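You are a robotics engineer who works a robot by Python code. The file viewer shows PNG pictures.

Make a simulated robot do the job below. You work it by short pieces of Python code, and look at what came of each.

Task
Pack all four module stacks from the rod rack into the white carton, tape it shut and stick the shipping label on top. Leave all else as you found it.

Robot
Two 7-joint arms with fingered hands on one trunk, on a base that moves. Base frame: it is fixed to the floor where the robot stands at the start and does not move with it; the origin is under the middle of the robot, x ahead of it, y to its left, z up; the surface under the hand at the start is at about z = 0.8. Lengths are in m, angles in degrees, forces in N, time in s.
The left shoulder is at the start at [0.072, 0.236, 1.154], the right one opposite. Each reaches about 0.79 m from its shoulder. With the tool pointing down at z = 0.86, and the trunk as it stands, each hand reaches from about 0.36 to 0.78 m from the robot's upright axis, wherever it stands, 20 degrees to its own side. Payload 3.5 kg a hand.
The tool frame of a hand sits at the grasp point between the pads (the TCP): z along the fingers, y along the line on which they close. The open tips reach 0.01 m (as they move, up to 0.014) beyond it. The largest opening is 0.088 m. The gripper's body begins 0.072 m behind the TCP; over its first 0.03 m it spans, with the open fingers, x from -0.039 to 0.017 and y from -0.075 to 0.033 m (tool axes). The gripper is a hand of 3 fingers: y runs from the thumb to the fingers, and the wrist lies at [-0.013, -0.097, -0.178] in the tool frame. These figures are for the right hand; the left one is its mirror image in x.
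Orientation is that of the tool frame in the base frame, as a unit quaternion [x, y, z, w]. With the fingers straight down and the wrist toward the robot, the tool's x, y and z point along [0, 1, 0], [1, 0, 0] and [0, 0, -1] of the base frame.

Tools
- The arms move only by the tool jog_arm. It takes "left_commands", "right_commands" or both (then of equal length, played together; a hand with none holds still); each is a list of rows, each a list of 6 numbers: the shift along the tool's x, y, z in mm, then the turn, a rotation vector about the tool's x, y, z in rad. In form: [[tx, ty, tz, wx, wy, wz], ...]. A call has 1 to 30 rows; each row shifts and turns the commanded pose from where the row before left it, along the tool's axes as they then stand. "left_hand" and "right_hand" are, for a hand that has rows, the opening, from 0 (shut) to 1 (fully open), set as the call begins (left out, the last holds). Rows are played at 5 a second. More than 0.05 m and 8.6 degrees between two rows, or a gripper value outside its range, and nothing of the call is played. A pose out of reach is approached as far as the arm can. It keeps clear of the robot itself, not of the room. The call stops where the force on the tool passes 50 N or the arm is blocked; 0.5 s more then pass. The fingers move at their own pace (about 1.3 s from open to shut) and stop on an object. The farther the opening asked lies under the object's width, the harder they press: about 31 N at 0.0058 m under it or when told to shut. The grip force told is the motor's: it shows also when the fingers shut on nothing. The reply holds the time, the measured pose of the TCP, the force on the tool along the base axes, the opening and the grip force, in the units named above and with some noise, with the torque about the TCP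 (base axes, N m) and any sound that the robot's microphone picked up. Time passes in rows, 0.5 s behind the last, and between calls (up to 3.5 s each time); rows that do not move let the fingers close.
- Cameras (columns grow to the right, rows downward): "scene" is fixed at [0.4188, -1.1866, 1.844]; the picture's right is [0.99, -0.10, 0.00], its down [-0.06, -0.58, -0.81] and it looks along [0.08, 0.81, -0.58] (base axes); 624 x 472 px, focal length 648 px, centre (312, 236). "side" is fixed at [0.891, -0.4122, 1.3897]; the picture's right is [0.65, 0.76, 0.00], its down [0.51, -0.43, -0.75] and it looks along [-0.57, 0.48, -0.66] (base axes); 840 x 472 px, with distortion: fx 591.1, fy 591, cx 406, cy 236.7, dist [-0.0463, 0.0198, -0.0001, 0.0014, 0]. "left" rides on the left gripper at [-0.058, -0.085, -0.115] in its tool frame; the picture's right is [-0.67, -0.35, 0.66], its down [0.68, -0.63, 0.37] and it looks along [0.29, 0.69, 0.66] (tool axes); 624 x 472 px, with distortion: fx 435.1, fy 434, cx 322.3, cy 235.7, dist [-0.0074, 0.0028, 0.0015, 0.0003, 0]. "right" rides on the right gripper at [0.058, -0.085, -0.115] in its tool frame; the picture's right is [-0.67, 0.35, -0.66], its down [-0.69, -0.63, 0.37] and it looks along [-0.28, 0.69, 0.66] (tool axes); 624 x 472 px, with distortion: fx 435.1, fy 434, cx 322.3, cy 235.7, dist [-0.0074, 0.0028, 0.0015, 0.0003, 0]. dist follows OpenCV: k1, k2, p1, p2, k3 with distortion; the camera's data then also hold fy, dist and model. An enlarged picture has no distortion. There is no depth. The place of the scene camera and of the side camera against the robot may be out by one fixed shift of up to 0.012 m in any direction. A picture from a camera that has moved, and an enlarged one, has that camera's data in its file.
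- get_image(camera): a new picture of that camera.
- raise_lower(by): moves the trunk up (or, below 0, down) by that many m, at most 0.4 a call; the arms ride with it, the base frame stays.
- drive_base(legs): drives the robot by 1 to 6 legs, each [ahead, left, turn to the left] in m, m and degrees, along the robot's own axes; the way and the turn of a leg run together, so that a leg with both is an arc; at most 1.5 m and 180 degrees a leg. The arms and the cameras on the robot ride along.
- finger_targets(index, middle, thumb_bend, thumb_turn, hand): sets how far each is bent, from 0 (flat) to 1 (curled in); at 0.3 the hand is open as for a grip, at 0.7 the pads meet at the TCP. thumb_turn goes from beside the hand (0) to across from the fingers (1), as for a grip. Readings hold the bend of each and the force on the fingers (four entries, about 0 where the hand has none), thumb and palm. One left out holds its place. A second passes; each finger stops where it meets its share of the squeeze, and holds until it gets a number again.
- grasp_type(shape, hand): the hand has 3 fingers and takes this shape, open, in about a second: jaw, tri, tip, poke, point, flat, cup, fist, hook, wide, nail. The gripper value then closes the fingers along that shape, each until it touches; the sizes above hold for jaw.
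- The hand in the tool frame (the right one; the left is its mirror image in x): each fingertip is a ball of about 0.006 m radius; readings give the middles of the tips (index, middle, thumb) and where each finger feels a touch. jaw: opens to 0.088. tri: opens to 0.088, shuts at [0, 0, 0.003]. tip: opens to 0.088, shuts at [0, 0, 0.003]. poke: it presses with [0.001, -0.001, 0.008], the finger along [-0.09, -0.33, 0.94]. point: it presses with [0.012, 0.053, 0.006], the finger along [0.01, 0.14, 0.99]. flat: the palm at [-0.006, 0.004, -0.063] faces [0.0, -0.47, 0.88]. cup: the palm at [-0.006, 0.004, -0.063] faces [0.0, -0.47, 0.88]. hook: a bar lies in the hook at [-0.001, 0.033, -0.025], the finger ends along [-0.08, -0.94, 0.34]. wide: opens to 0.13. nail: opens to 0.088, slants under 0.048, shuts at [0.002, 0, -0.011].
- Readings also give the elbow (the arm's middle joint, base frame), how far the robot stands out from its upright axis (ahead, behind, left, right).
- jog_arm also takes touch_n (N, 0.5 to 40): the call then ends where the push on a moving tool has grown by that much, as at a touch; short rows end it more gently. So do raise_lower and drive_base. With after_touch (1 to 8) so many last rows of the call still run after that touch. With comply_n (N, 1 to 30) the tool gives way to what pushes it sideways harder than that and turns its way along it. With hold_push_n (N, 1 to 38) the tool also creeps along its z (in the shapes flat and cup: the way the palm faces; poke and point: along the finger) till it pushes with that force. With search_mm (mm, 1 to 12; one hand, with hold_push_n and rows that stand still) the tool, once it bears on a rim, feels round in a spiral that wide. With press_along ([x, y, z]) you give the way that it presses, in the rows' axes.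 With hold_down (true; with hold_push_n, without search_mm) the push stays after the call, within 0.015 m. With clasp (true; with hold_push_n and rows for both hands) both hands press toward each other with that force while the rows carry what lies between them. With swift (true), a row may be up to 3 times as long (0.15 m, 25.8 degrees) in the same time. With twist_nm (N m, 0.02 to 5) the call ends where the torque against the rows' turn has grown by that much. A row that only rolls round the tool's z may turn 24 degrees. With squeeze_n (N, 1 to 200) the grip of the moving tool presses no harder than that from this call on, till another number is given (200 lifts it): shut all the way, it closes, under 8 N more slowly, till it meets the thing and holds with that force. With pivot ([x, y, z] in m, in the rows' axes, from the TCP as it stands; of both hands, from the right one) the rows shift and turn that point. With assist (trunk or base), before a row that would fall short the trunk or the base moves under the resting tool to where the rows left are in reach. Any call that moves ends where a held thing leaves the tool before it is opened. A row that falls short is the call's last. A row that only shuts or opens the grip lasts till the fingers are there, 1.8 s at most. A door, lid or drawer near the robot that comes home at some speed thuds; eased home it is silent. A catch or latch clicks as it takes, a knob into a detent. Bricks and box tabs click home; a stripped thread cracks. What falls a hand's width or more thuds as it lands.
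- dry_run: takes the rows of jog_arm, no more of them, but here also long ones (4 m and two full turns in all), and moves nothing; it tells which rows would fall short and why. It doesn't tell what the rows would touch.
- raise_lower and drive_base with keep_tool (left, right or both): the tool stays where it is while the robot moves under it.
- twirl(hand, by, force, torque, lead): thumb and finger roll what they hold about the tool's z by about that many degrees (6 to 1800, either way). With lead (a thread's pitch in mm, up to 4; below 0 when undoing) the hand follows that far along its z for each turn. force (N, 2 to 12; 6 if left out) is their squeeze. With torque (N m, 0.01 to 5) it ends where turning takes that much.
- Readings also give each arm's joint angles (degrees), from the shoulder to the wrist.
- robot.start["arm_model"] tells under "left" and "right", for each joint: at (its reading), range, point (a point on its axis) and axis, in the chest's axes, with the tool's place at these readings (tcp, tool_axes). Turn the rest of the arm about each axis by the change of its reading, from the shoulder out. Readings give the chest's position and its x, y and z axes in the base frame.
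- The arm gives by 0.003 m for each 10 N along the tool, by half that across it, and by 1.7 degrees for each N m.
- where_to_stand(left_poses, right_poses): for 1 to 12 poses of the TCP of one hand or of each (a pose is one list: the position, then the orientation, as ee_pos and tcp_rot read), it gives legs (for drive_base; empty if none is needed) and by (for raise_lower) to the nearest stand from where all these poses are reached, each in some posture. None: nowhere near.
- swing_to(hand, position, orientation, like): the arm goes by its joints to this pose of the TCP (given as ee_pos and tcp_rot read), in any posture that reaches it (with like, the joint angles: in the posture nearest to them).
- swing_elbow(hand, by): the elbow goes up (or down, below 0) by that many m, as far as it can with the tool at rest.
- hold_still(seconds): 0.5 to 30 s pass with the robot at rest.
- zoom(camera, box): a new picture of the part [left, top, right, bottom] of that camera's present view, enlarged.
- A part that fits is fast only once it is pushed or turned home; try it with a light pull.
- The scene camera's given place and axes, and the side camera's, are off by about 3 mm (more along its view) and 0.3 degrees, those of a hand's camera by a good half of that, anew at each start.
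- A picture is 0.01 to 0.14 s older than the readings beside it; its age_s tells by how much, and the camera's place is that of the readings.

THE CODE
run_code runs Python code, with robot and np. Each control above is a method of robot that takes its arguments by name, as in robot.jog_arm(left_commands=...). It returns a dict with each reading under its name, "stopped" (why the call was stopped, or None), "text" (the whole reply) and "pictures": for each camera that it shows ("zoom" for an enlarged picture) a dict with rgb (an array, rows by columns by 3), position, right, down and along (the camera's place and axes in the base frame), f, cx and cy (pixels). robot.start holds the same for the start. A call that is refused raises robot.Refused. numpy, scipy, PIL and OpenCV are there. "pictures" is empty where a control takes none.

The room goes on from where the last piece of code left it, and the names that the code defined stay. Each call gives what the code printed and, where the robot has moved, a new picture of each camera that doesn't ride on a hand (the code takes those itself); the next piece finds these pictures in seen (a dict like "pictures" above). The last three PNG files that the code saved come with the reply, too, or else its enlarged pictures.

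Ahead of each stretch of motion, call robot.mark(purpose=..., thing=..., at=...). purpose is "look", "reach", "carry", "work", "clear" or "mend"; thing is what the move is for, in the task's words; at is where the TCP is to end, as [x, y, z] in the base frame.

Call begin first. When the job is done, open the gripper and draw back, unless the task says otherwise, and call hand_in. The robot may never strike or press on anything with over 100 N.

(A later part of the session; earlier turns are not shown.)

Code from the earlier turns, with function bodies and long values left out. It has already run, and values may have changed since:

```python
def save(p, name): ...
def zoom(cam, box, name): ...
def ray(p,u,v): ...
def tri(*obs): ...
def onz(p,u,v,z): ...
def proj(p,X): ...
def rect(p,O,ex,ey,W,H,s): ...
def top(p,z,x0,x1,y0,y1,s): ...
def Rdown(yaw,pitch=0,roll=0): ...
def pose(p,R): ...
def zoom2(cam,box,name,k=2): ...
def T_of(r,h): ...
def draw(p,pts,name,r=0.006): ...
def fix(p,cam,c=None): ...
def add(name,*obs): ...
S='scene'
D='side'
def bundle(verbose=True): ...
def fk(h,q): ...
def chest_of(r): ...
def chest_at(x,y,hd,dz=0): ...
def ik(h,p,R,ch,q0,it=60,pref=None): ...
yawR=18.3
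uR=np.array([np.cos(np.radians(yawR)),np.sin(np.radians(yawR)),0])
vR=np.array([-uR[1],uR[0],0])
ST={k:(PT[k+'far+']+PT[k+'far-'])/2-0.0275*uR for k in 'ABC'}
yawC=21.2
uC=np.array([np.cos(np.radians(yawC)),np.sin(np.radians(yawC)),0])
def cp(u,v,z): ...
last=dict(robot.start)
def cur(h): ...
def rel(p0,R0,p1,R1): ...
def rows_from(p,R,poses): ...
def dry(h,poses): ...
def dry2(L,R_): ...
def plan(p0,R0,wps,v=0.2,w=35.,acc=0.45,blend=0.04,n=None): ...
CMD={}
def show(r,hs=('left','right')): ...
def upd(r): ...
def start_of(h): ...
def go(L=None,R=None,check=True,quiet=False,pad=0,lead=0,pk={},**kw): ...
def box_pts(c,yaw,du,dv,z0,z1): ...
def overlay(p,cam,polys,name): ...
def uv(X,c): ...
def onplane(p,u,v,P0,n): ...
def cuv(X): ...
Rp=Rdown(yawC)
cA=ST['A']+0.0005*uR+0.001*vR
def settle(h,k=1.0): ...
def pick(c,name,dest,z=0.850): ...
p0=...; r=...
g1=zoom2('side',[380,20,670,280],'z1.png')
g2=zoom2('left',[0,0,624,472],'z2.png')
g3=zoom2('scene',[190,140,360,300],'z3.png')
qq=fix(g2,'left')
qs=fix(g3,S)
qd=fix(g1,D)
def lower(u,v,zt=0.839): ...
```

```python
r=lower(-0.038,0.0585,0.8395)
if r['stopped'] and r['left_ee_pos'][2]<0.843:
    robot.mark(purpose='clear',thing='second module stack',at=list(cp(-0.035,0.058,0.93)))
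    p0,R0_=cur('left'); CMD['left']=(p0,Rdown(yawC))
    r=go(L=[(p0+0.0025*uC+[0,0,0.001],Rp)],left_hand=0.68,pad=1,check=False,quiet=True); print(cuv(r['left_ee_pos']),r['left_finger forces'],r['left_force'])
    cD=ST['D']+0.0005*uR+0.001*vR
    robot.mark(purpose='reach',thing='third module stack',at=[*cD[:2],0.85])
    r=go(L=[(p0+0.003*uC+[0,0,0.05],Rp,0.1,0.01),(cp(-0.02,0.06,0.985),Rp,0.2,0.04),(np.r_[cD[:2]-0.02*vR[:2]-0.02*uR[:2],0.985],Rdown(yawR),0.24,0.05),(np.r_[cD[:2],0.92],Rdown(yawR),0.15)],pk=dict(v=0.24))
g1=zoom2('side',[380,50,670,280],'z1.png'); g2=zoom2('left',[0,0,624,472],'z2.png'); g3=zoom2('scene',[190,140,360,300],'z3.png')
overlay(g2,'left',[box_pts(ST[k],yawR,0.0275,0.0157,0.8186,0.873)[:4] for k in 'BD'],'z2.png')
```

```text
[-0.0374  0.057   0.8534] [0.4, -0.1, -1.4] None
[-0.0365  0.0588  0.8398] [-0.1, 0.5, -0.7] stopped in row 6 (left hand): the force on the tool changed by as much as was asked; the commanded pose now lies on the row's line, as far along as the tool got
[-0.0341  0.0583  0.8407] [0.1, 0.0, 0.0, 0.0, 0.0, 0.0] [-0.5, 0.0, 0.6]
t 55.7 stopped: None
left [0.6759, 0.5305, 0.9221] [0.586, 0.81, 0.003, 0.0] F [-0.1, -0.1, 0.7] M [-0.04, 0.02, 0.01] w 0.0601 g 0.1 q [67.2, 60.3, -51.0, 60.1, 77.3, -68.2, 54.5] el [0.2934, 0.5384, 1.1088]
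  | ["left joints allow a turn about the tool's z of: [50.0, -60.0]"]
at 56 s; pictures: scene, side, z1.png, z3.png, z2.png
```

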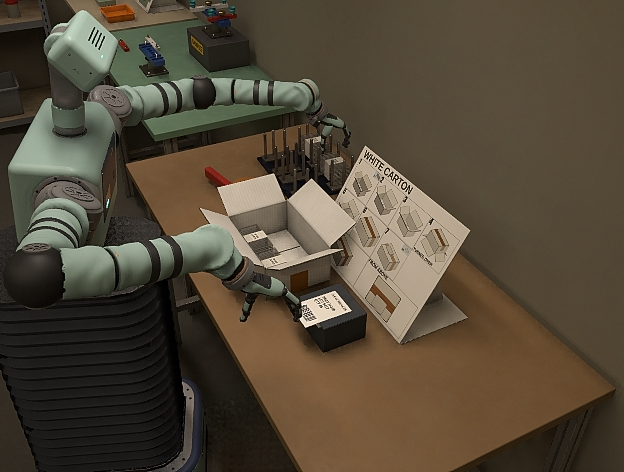

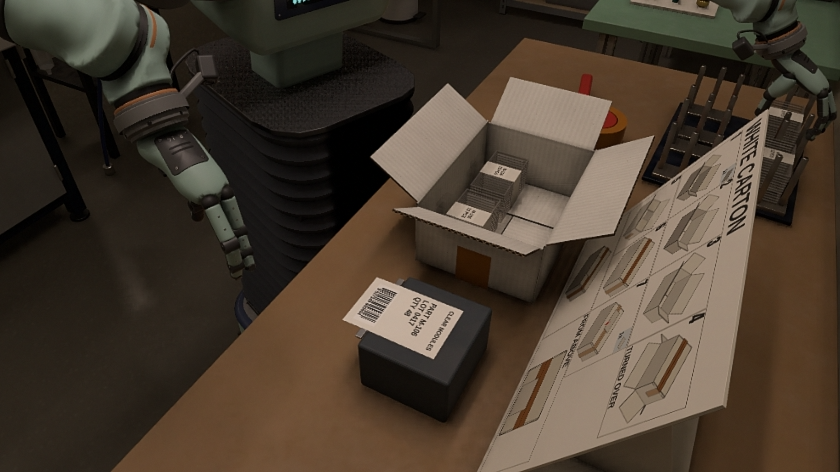

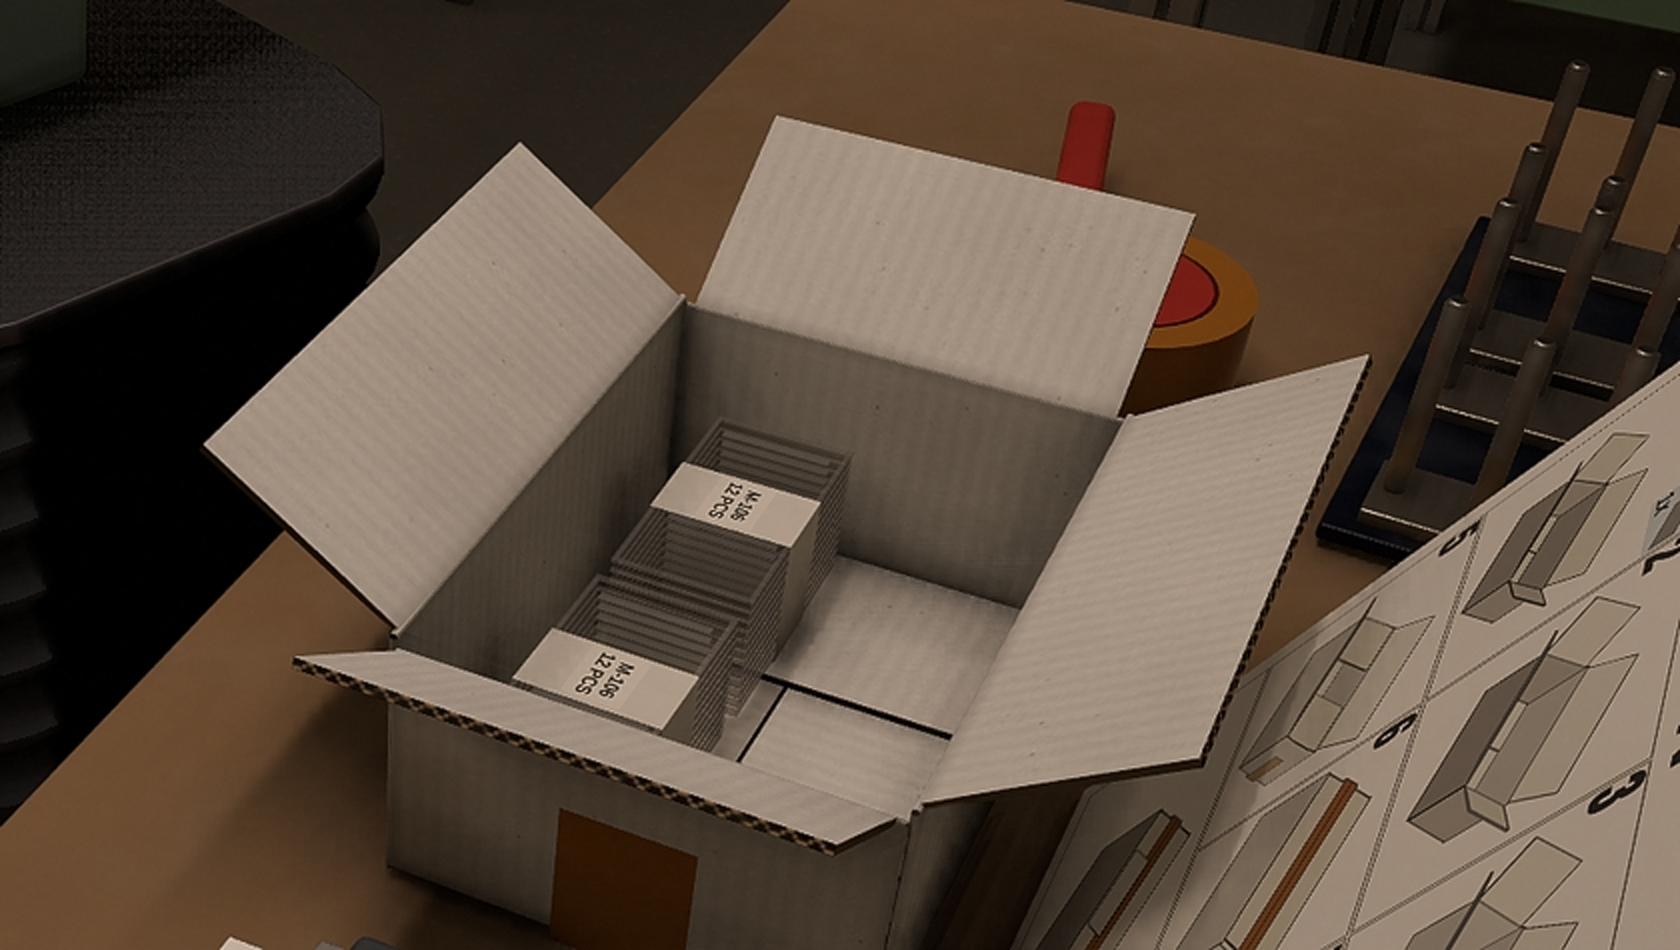

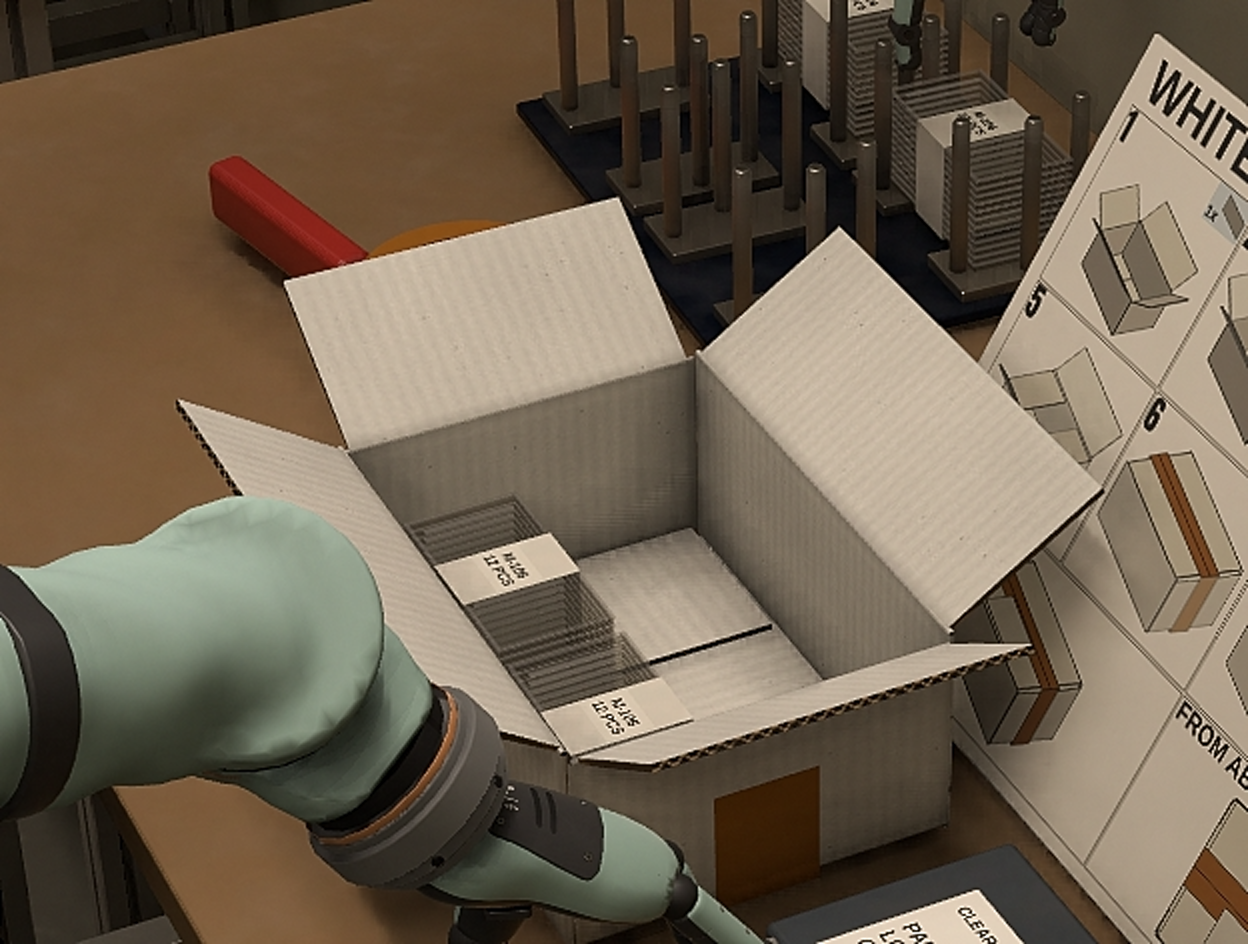

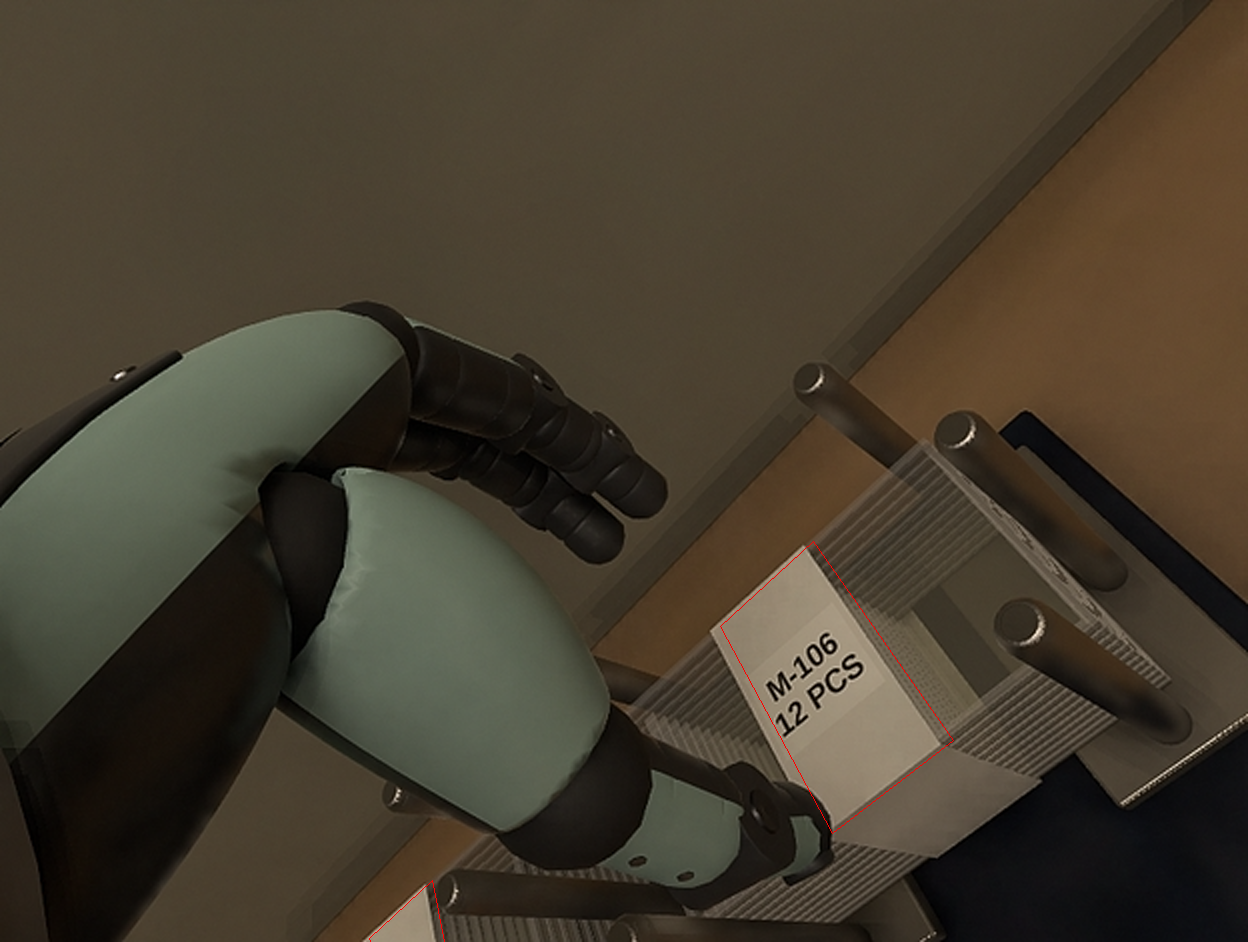

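```python
qs=fix(g3,S); qd=fix(g1,D)
print('s2 far',cuv(tri((qs,551,533),(qd,819,502))[0]),cuv(tri((qs,579,571),(qd,789,547))[0]))
cD=ST['D']+0.0008*uR+0.0025*vR
r=pick(cD,'third module stack',cp(0.026,-0.058,0.839))
Rq=Rdown(yawC,-6)
if not r['stopped']:
    p0,R0_=CMD['left']
    r=go(L=[(p0+[-0.03,-0.03,0.055],R0_,0.2,0.03),(cp(0.03,0.16,1.008),Rdown(yawC,-3),0.22,0.06),(cp(0.03,-0.04,1.005),Rq,0.22,0.04),(cp(0.031,-0.057,0.945),Rq,0.12)])
g1=zoom2('side',[380,20,670,280],'z1.png'); g2=zoom2('left',[0,0,624,472],'z2.png'); g3=zoom2('scene',[190,140,360,300],'z3.png')
print(cuv(last['left_ee_pos']))
```

```text
s2 far [-0.0087  0.0731  0.8638] [-0.0089  0.0427  0.8627]
at [-0.     -0.0006  0.8511] [-1.2, 0.1, -0.2] None
grip 0.0444 [1.0, -0.8, 0.9] [[-0.0053, 0.0316, 0.0027], [0.0086, 0.0327, 0.0029], [-0.0003, -0.0292, 0.0036]] [16.6, 9.5, 0.0, 0.0, 24.9, 0.0]
t 63.4 stopped: None
left [0.676, 0.5317, 0.9455] [0.586, 0.81, 0.003, 0.0] F [-1.1, 0.1, -1.5] M [0.02, -0.02, -0.01] w 0.0432 g 25.9 q [68.2, 61.1, -48.5, 60.7, 78.7, -72.0, 54.3] el [0.2897, 0.5394, 1.117]
  | ["left joints allow a turn about the tool's z of: [50.0, -60.0]"]
[[-0.006, 0.032, 0.0028], [0.0088, 0.032, 0.004], [0.001, -0.0307, 0.002]] [16.0, 9.6, 0.0, 0.0, 25.9, 0.1]
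t 68.1 stopped: None
left [0.5254, 0.0911, 0.9428] [0.563, 0.824, 0.046, 0.027] F [0.0, 0.7, 0.1] M [-0.03, -0.02, 0.01] w 0.0432 g 26.2 q [91.0, 25.8, -76.4, 96.4, 88.6, -125.9, 151.8] el [0.3741, 0.3499, 1.1384]
  | ["left joints allow a turn about the tool's z of: [200.0, -40.0]"]
[ 0.0306 -0.059   0.9428]
at 68 s; pictures: scene, side, z1.png, z2.png, z3.png
```

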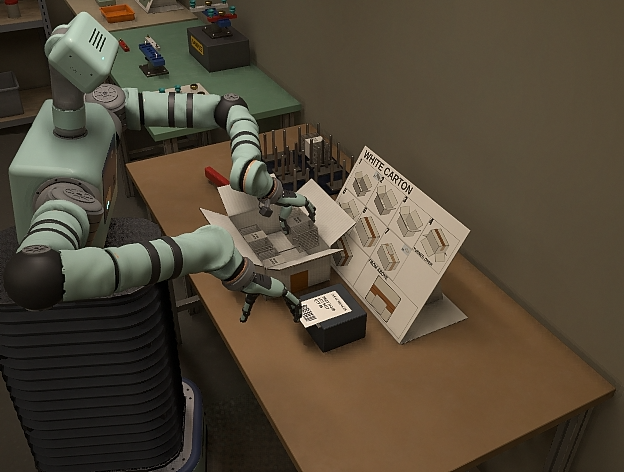

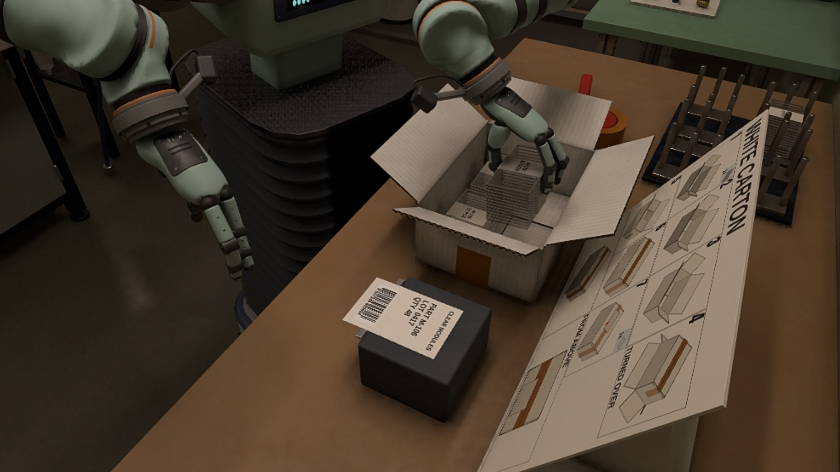

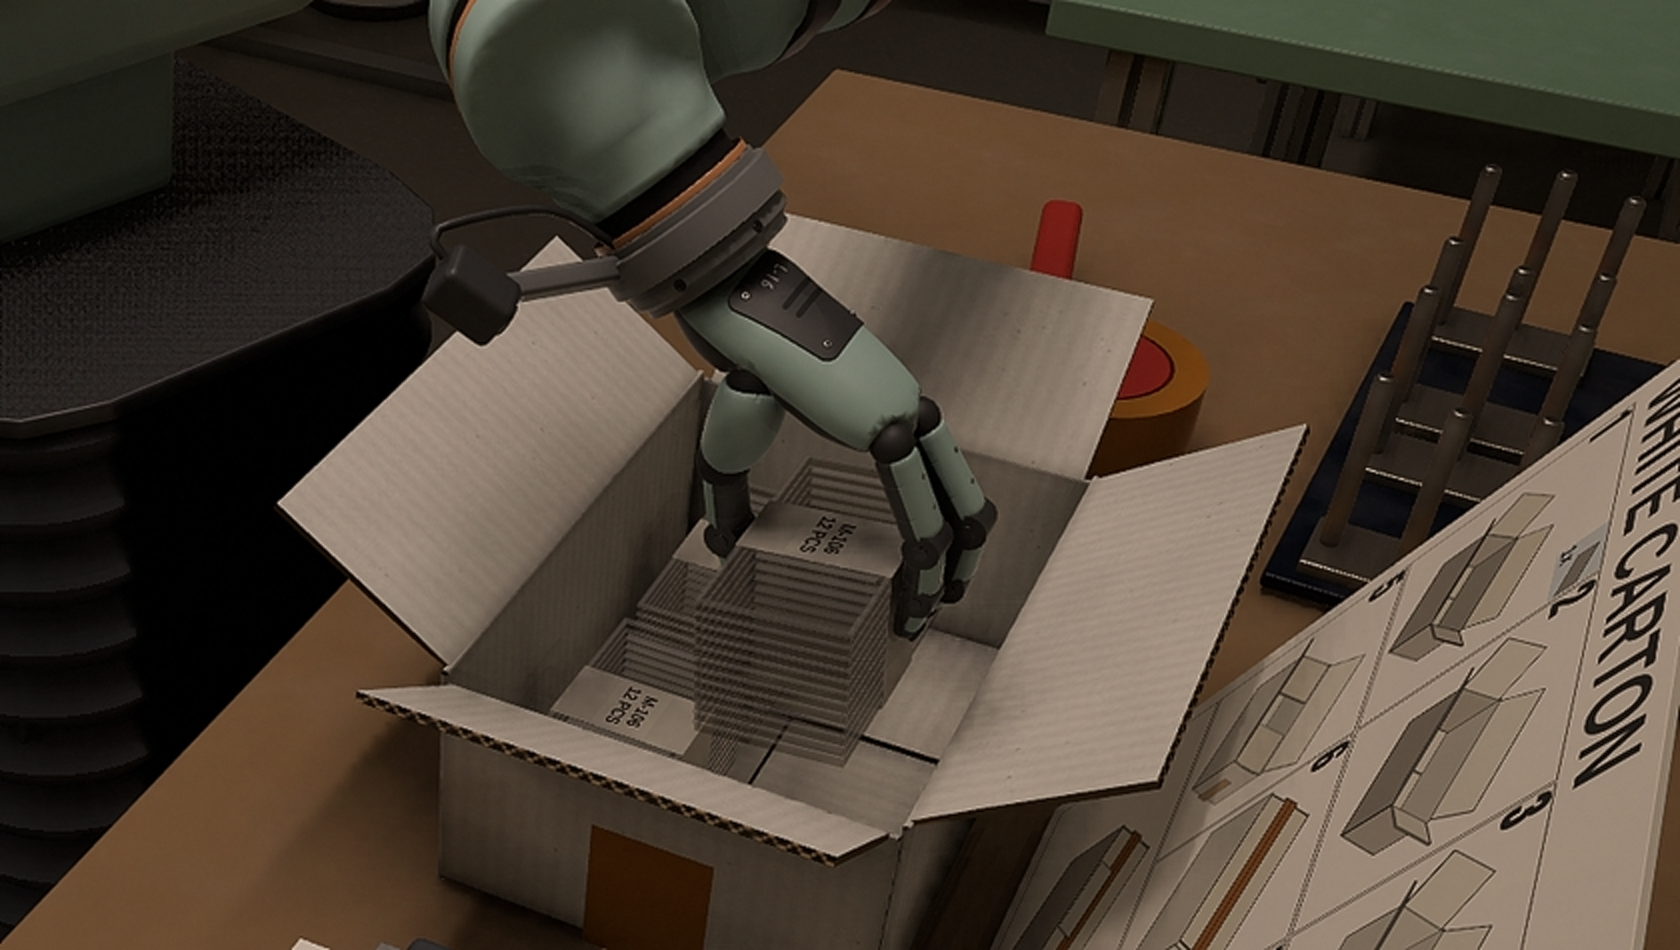

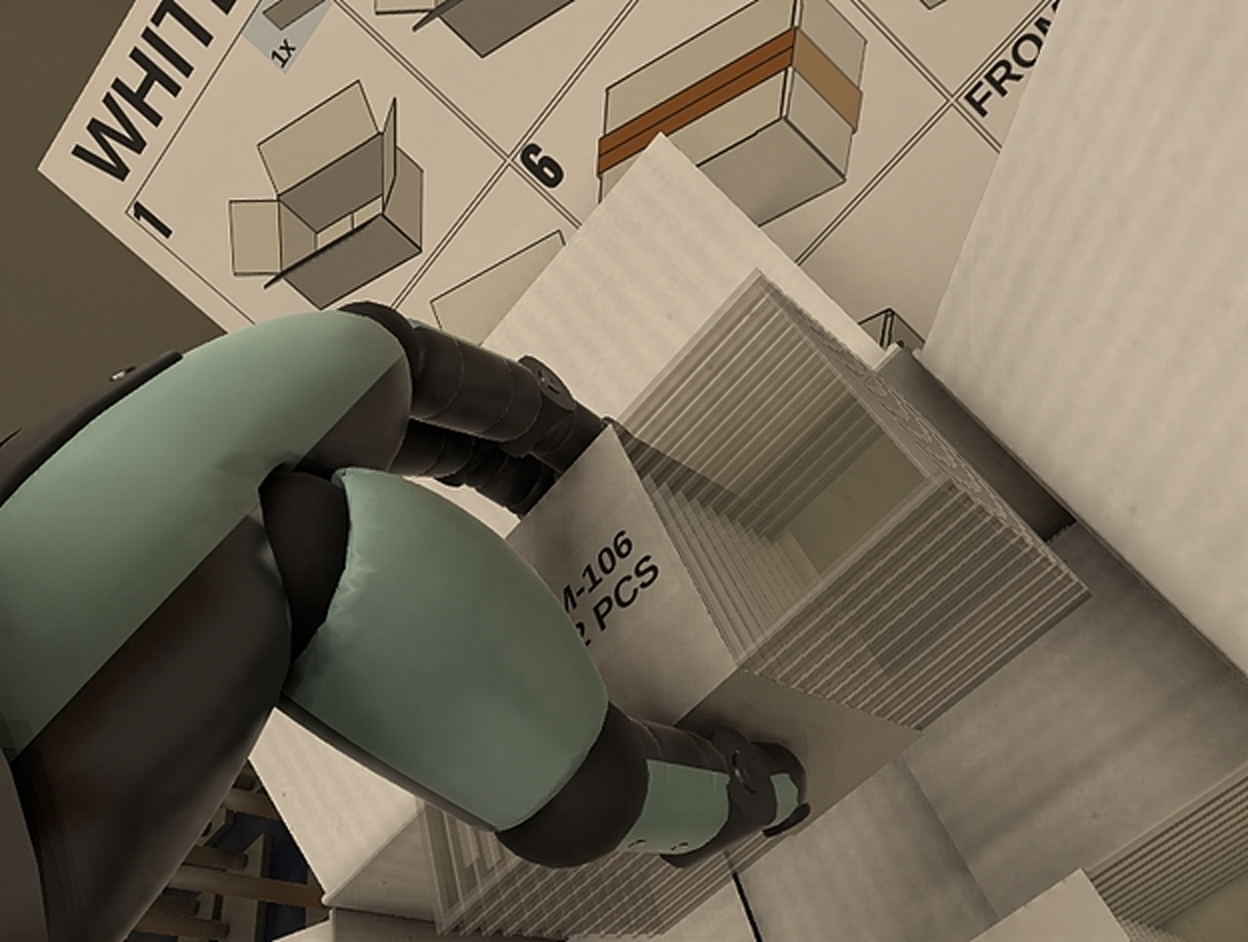

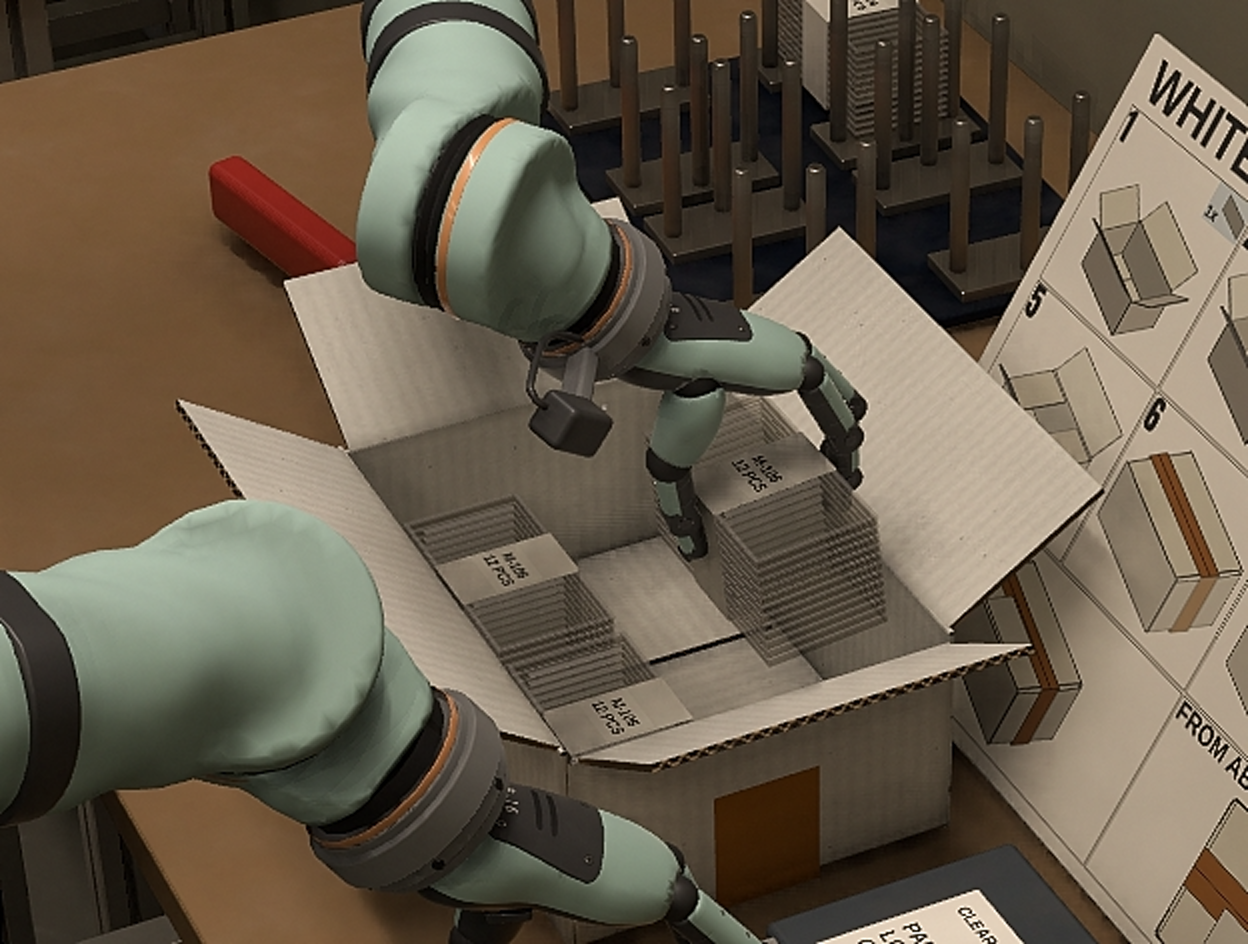

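```python
qs=fix(g3,S); qd=fix(g1,D); qq=fix(g2,'left')
for n,a,b in [('bot near',(767,666),(694,729)),('bot far',(888,619),(845,768))]:
    print(n,cuv(tri((qs,*a),(qd,*b))[0]))
print('s1 band',cuv(onz(qq,1081,869,0.8615)))
print('midPIP',cuv(tri((qs,853,409),(qd,968,535))[0]))
def lower_far(v,zt=0.8395):
    settle('left',0.7)
    r=go(L=[(cp(0.0315,v,0.925),Rq,0.06),(cp(0.032,v,0.880),Rq,0.07)],quiet=True); print(cuv(r['left_ee_pos']),r['left_force'],r['stopped'])
    r=go(L=[(cp(0.032,v,0.863),Rq,0.02,0.003),(cp(0.027,v,0.846),Rp,0.02,0.003),(cp(0.0265,v,zt-0.006),Rp,0.02)],touch_n=4,quiet=True,pk=dict(v=0.02,w=8)); print(cuv(r['left_ee_pos']),r['left_tcp_rot'],r['left_force'],r['stopped'],r['left_finger forces'])
    return r
r=lower_far(-0.057)
g1=zoom2('side',[380,50,670,280],'z1.png'); g2=zoom2('left',[0,0,624,472],'z2.png'); g3=zoom2('scene',[190,140,360,300],'z3.png')
```

```text
bot near [ 0.0062 -0.1112  0.9093]
bot far [ 0.0606 -0.1122  0.9148]
s1 band [-0.0105 -0.0721  0.8615]
midPIP [ 0.0737 -0.0557  0.9794]
[ 0.0317 -0.056   0.8796] [-0.6, 0.9, -1.0] None
[ 0.0259 -0.0569  0.8407] [0.564, 0.826, 0.004, 0.002] [-0.1, 0.5, 0.5] stopped in row 12 (left hand): the force on the tool changed by as much as was asked; the commanded pose now lies on the row's line, as far along as the tool got [16.0, 9.7, 0.0, 0.0, 25.7, 0.1]
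at 73 s; pictures: scene, side, z1.png, z2.png, z3.png
```

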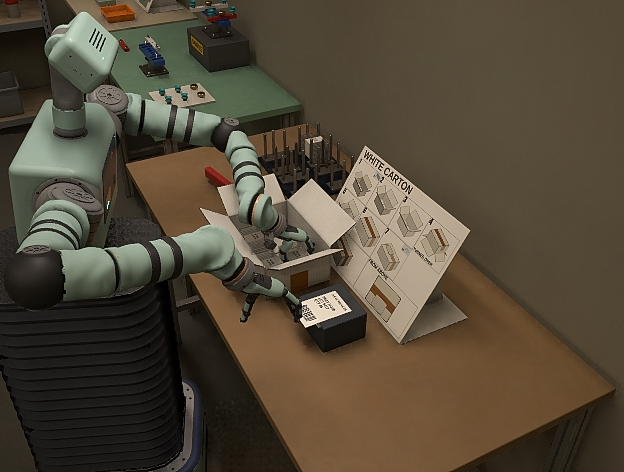

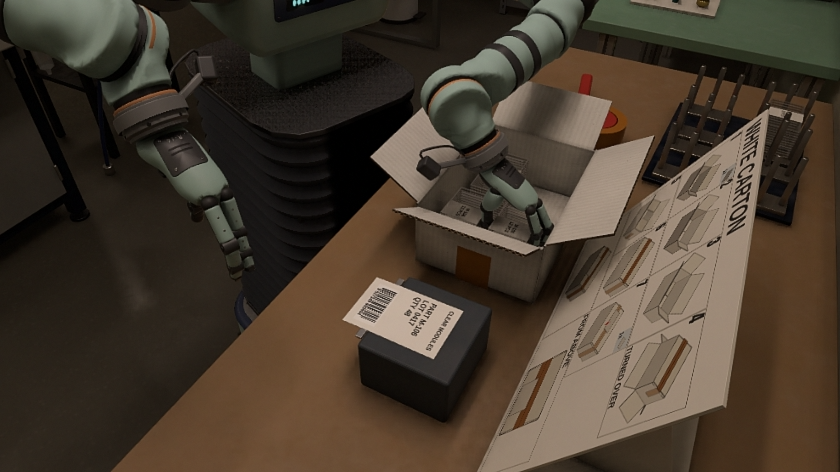

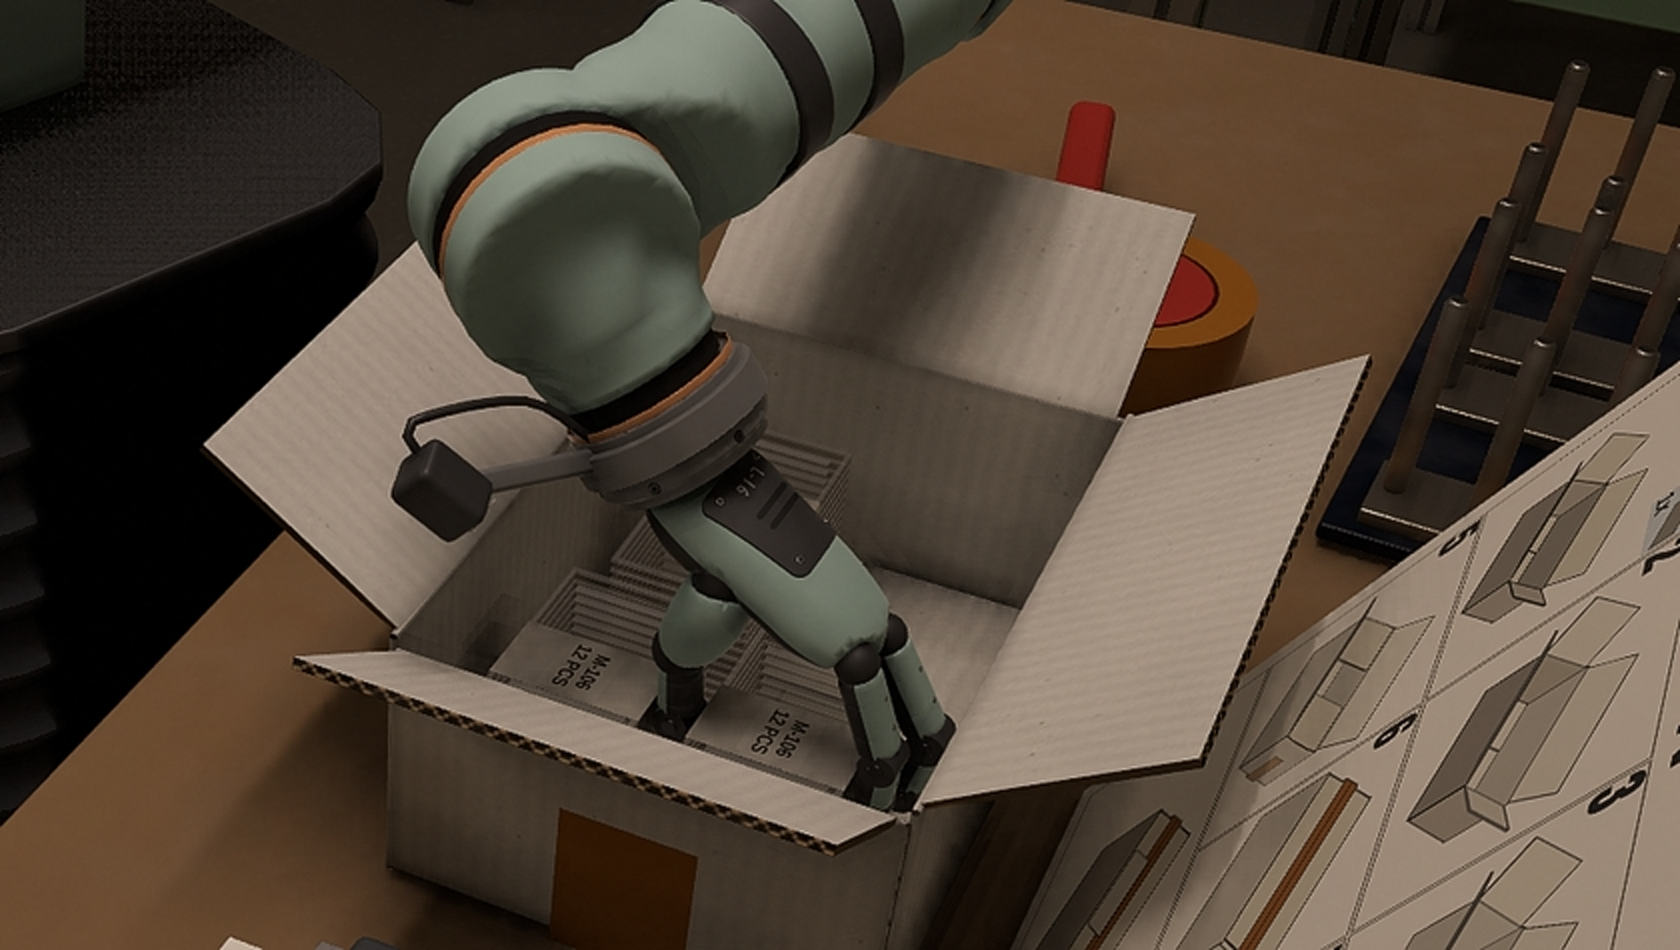

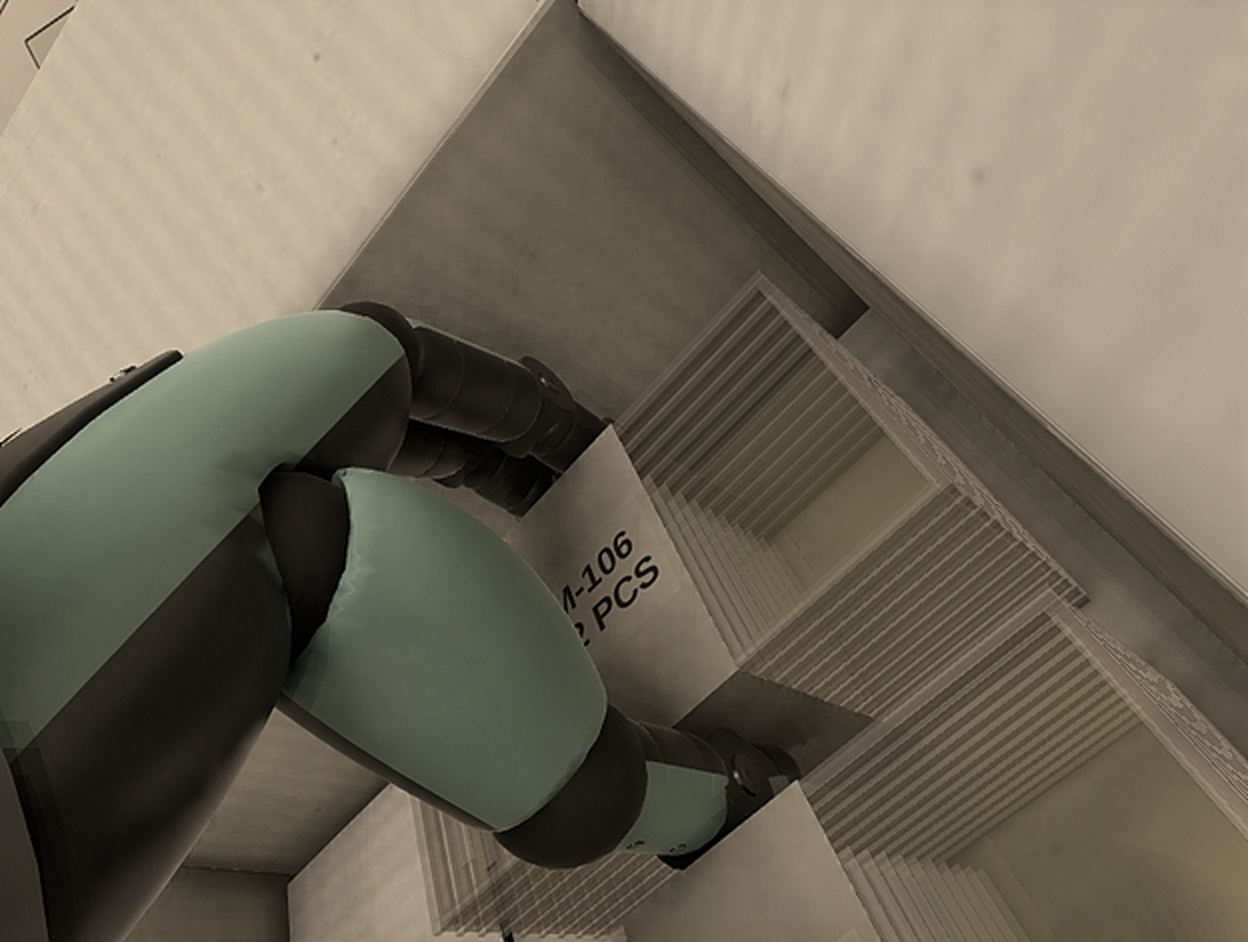

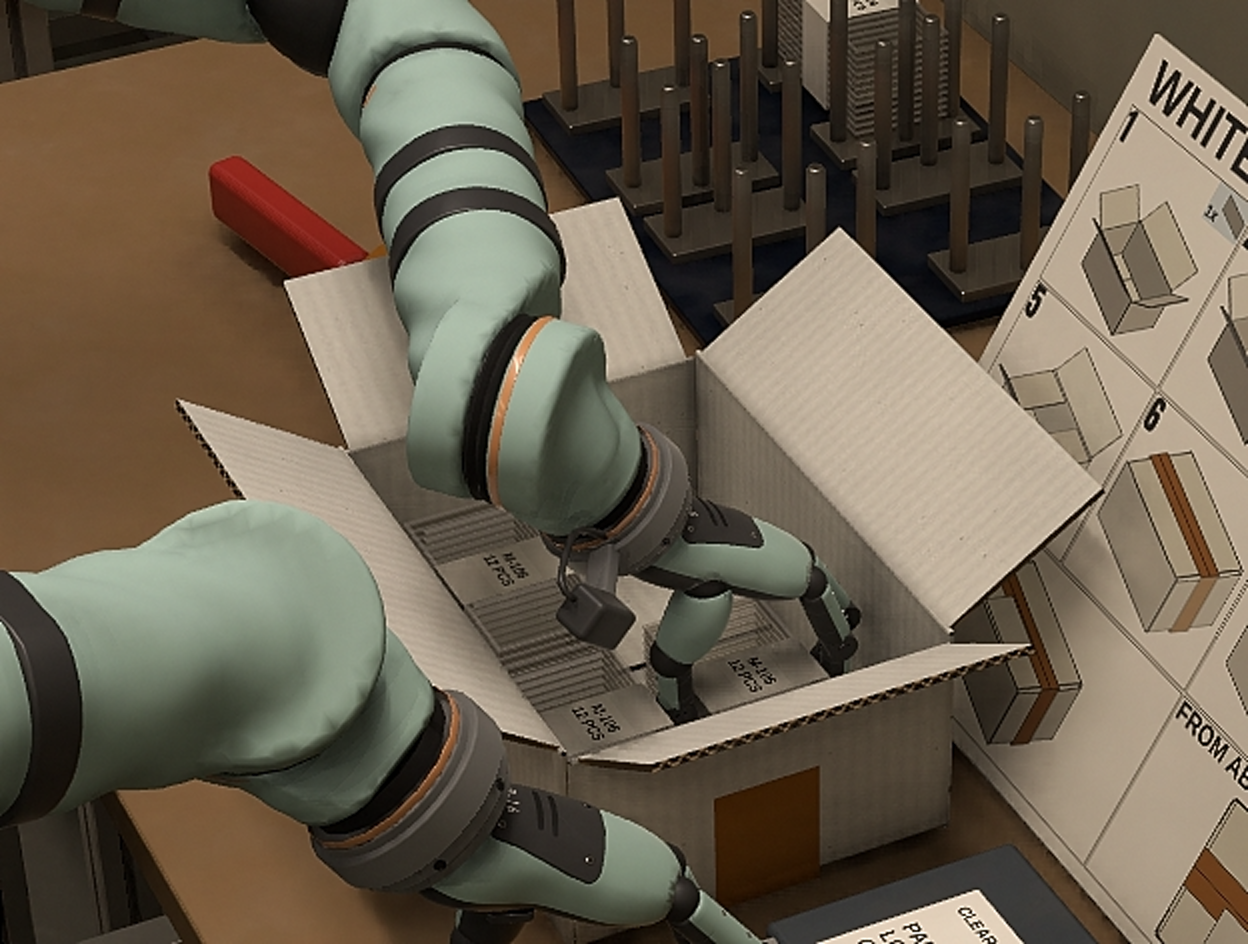

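```python
cB=ST['B']+0.0005*uR+0.0015*vR
t=dry('left',[(cp(0.026,-0.057,0.985),Rp),(np.r_[cB[:2],0.985],Rdown(yawR)),(np.r_[cB[:2],0.85],Rdown(yawR)),(np.r_[cB[:2],0.95],Rdown(yawR))]); print(t)
if 'every row' in t:
    robot.mark(purpose='clear',thing='third module stack',at=list(cp(0.026,-0.057,0.93)))
    p0,R0_=cur('left'); CMD['left']=(p0,R0_)
    r=go(L=[(p0+[0,0,0.001],Rp)],left_hand=0.68,pad=1,check=False,quiet=True); print(cuv(r['left_ee_pos']),r['left_finger forces'],r['left_force'])
    robot.mark(purpose='reach',thing='fourth module stack',at=[*cB[:2],0.85])
    r=go(L=[(p0+0.001*uC+[0,0,0.05],Rp,0.07,0.01),(cp(0.02,-0.04,0.985),Rp,0.2,0.04),(np.r_[cB[:2]-0.03*vR[:2]-0.02*uR[:2],0.985],Rdown(yawR),0.24,0.05),(np.r_[cB[:2],0.92],Rdown(yawR),0.15)],pk=dict(v=0.24))
g1=zoom2('side',[380,50,670,280],'z1.png'); g2=zoom2('left',[0,0,624,472],'z2.png'); g3=zoom2('scene',[190,140,360,300],'z3.png')
overlay(g2,'left',[box_pts(ST[k],yawR,0.0275,0.0157,0.8186,0.873)[:4] for k in 'B'],'z2.png')
```

```text
every row is in reach
left fingertips at the last pose, as now bent (base frame): [[0.665, 0.678, 0.946], [0.661, 0.693, 0.946], [0.604, 0.666, 0.947]]
[ 0.0259 -0.0569  0.8411] [0.0, 0.0, 0.0, 0.1, 0.1, 0.0] [0.6, 0.2, 0.4]
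t 79.3 stopped: None
left [0.6325, 0.6729, 0.9184] [0.584, 0.812, -0.001, -0.001] F [0.4, 0.5, -0.3] M [0.01, 0.02, -0.02] w 0.0609 g 0.1 q [61.2, 67.5, -43.8, 45.5, 90.6, -60.9, 25.4] el [0.2598, 0.5679, 1.1106]
  | ["left joints allow a turn about the tool's z of: [20.0, -60.0]"]
at 79 s; pictures: scene, side, z1.png, z3.png, z2.png
```

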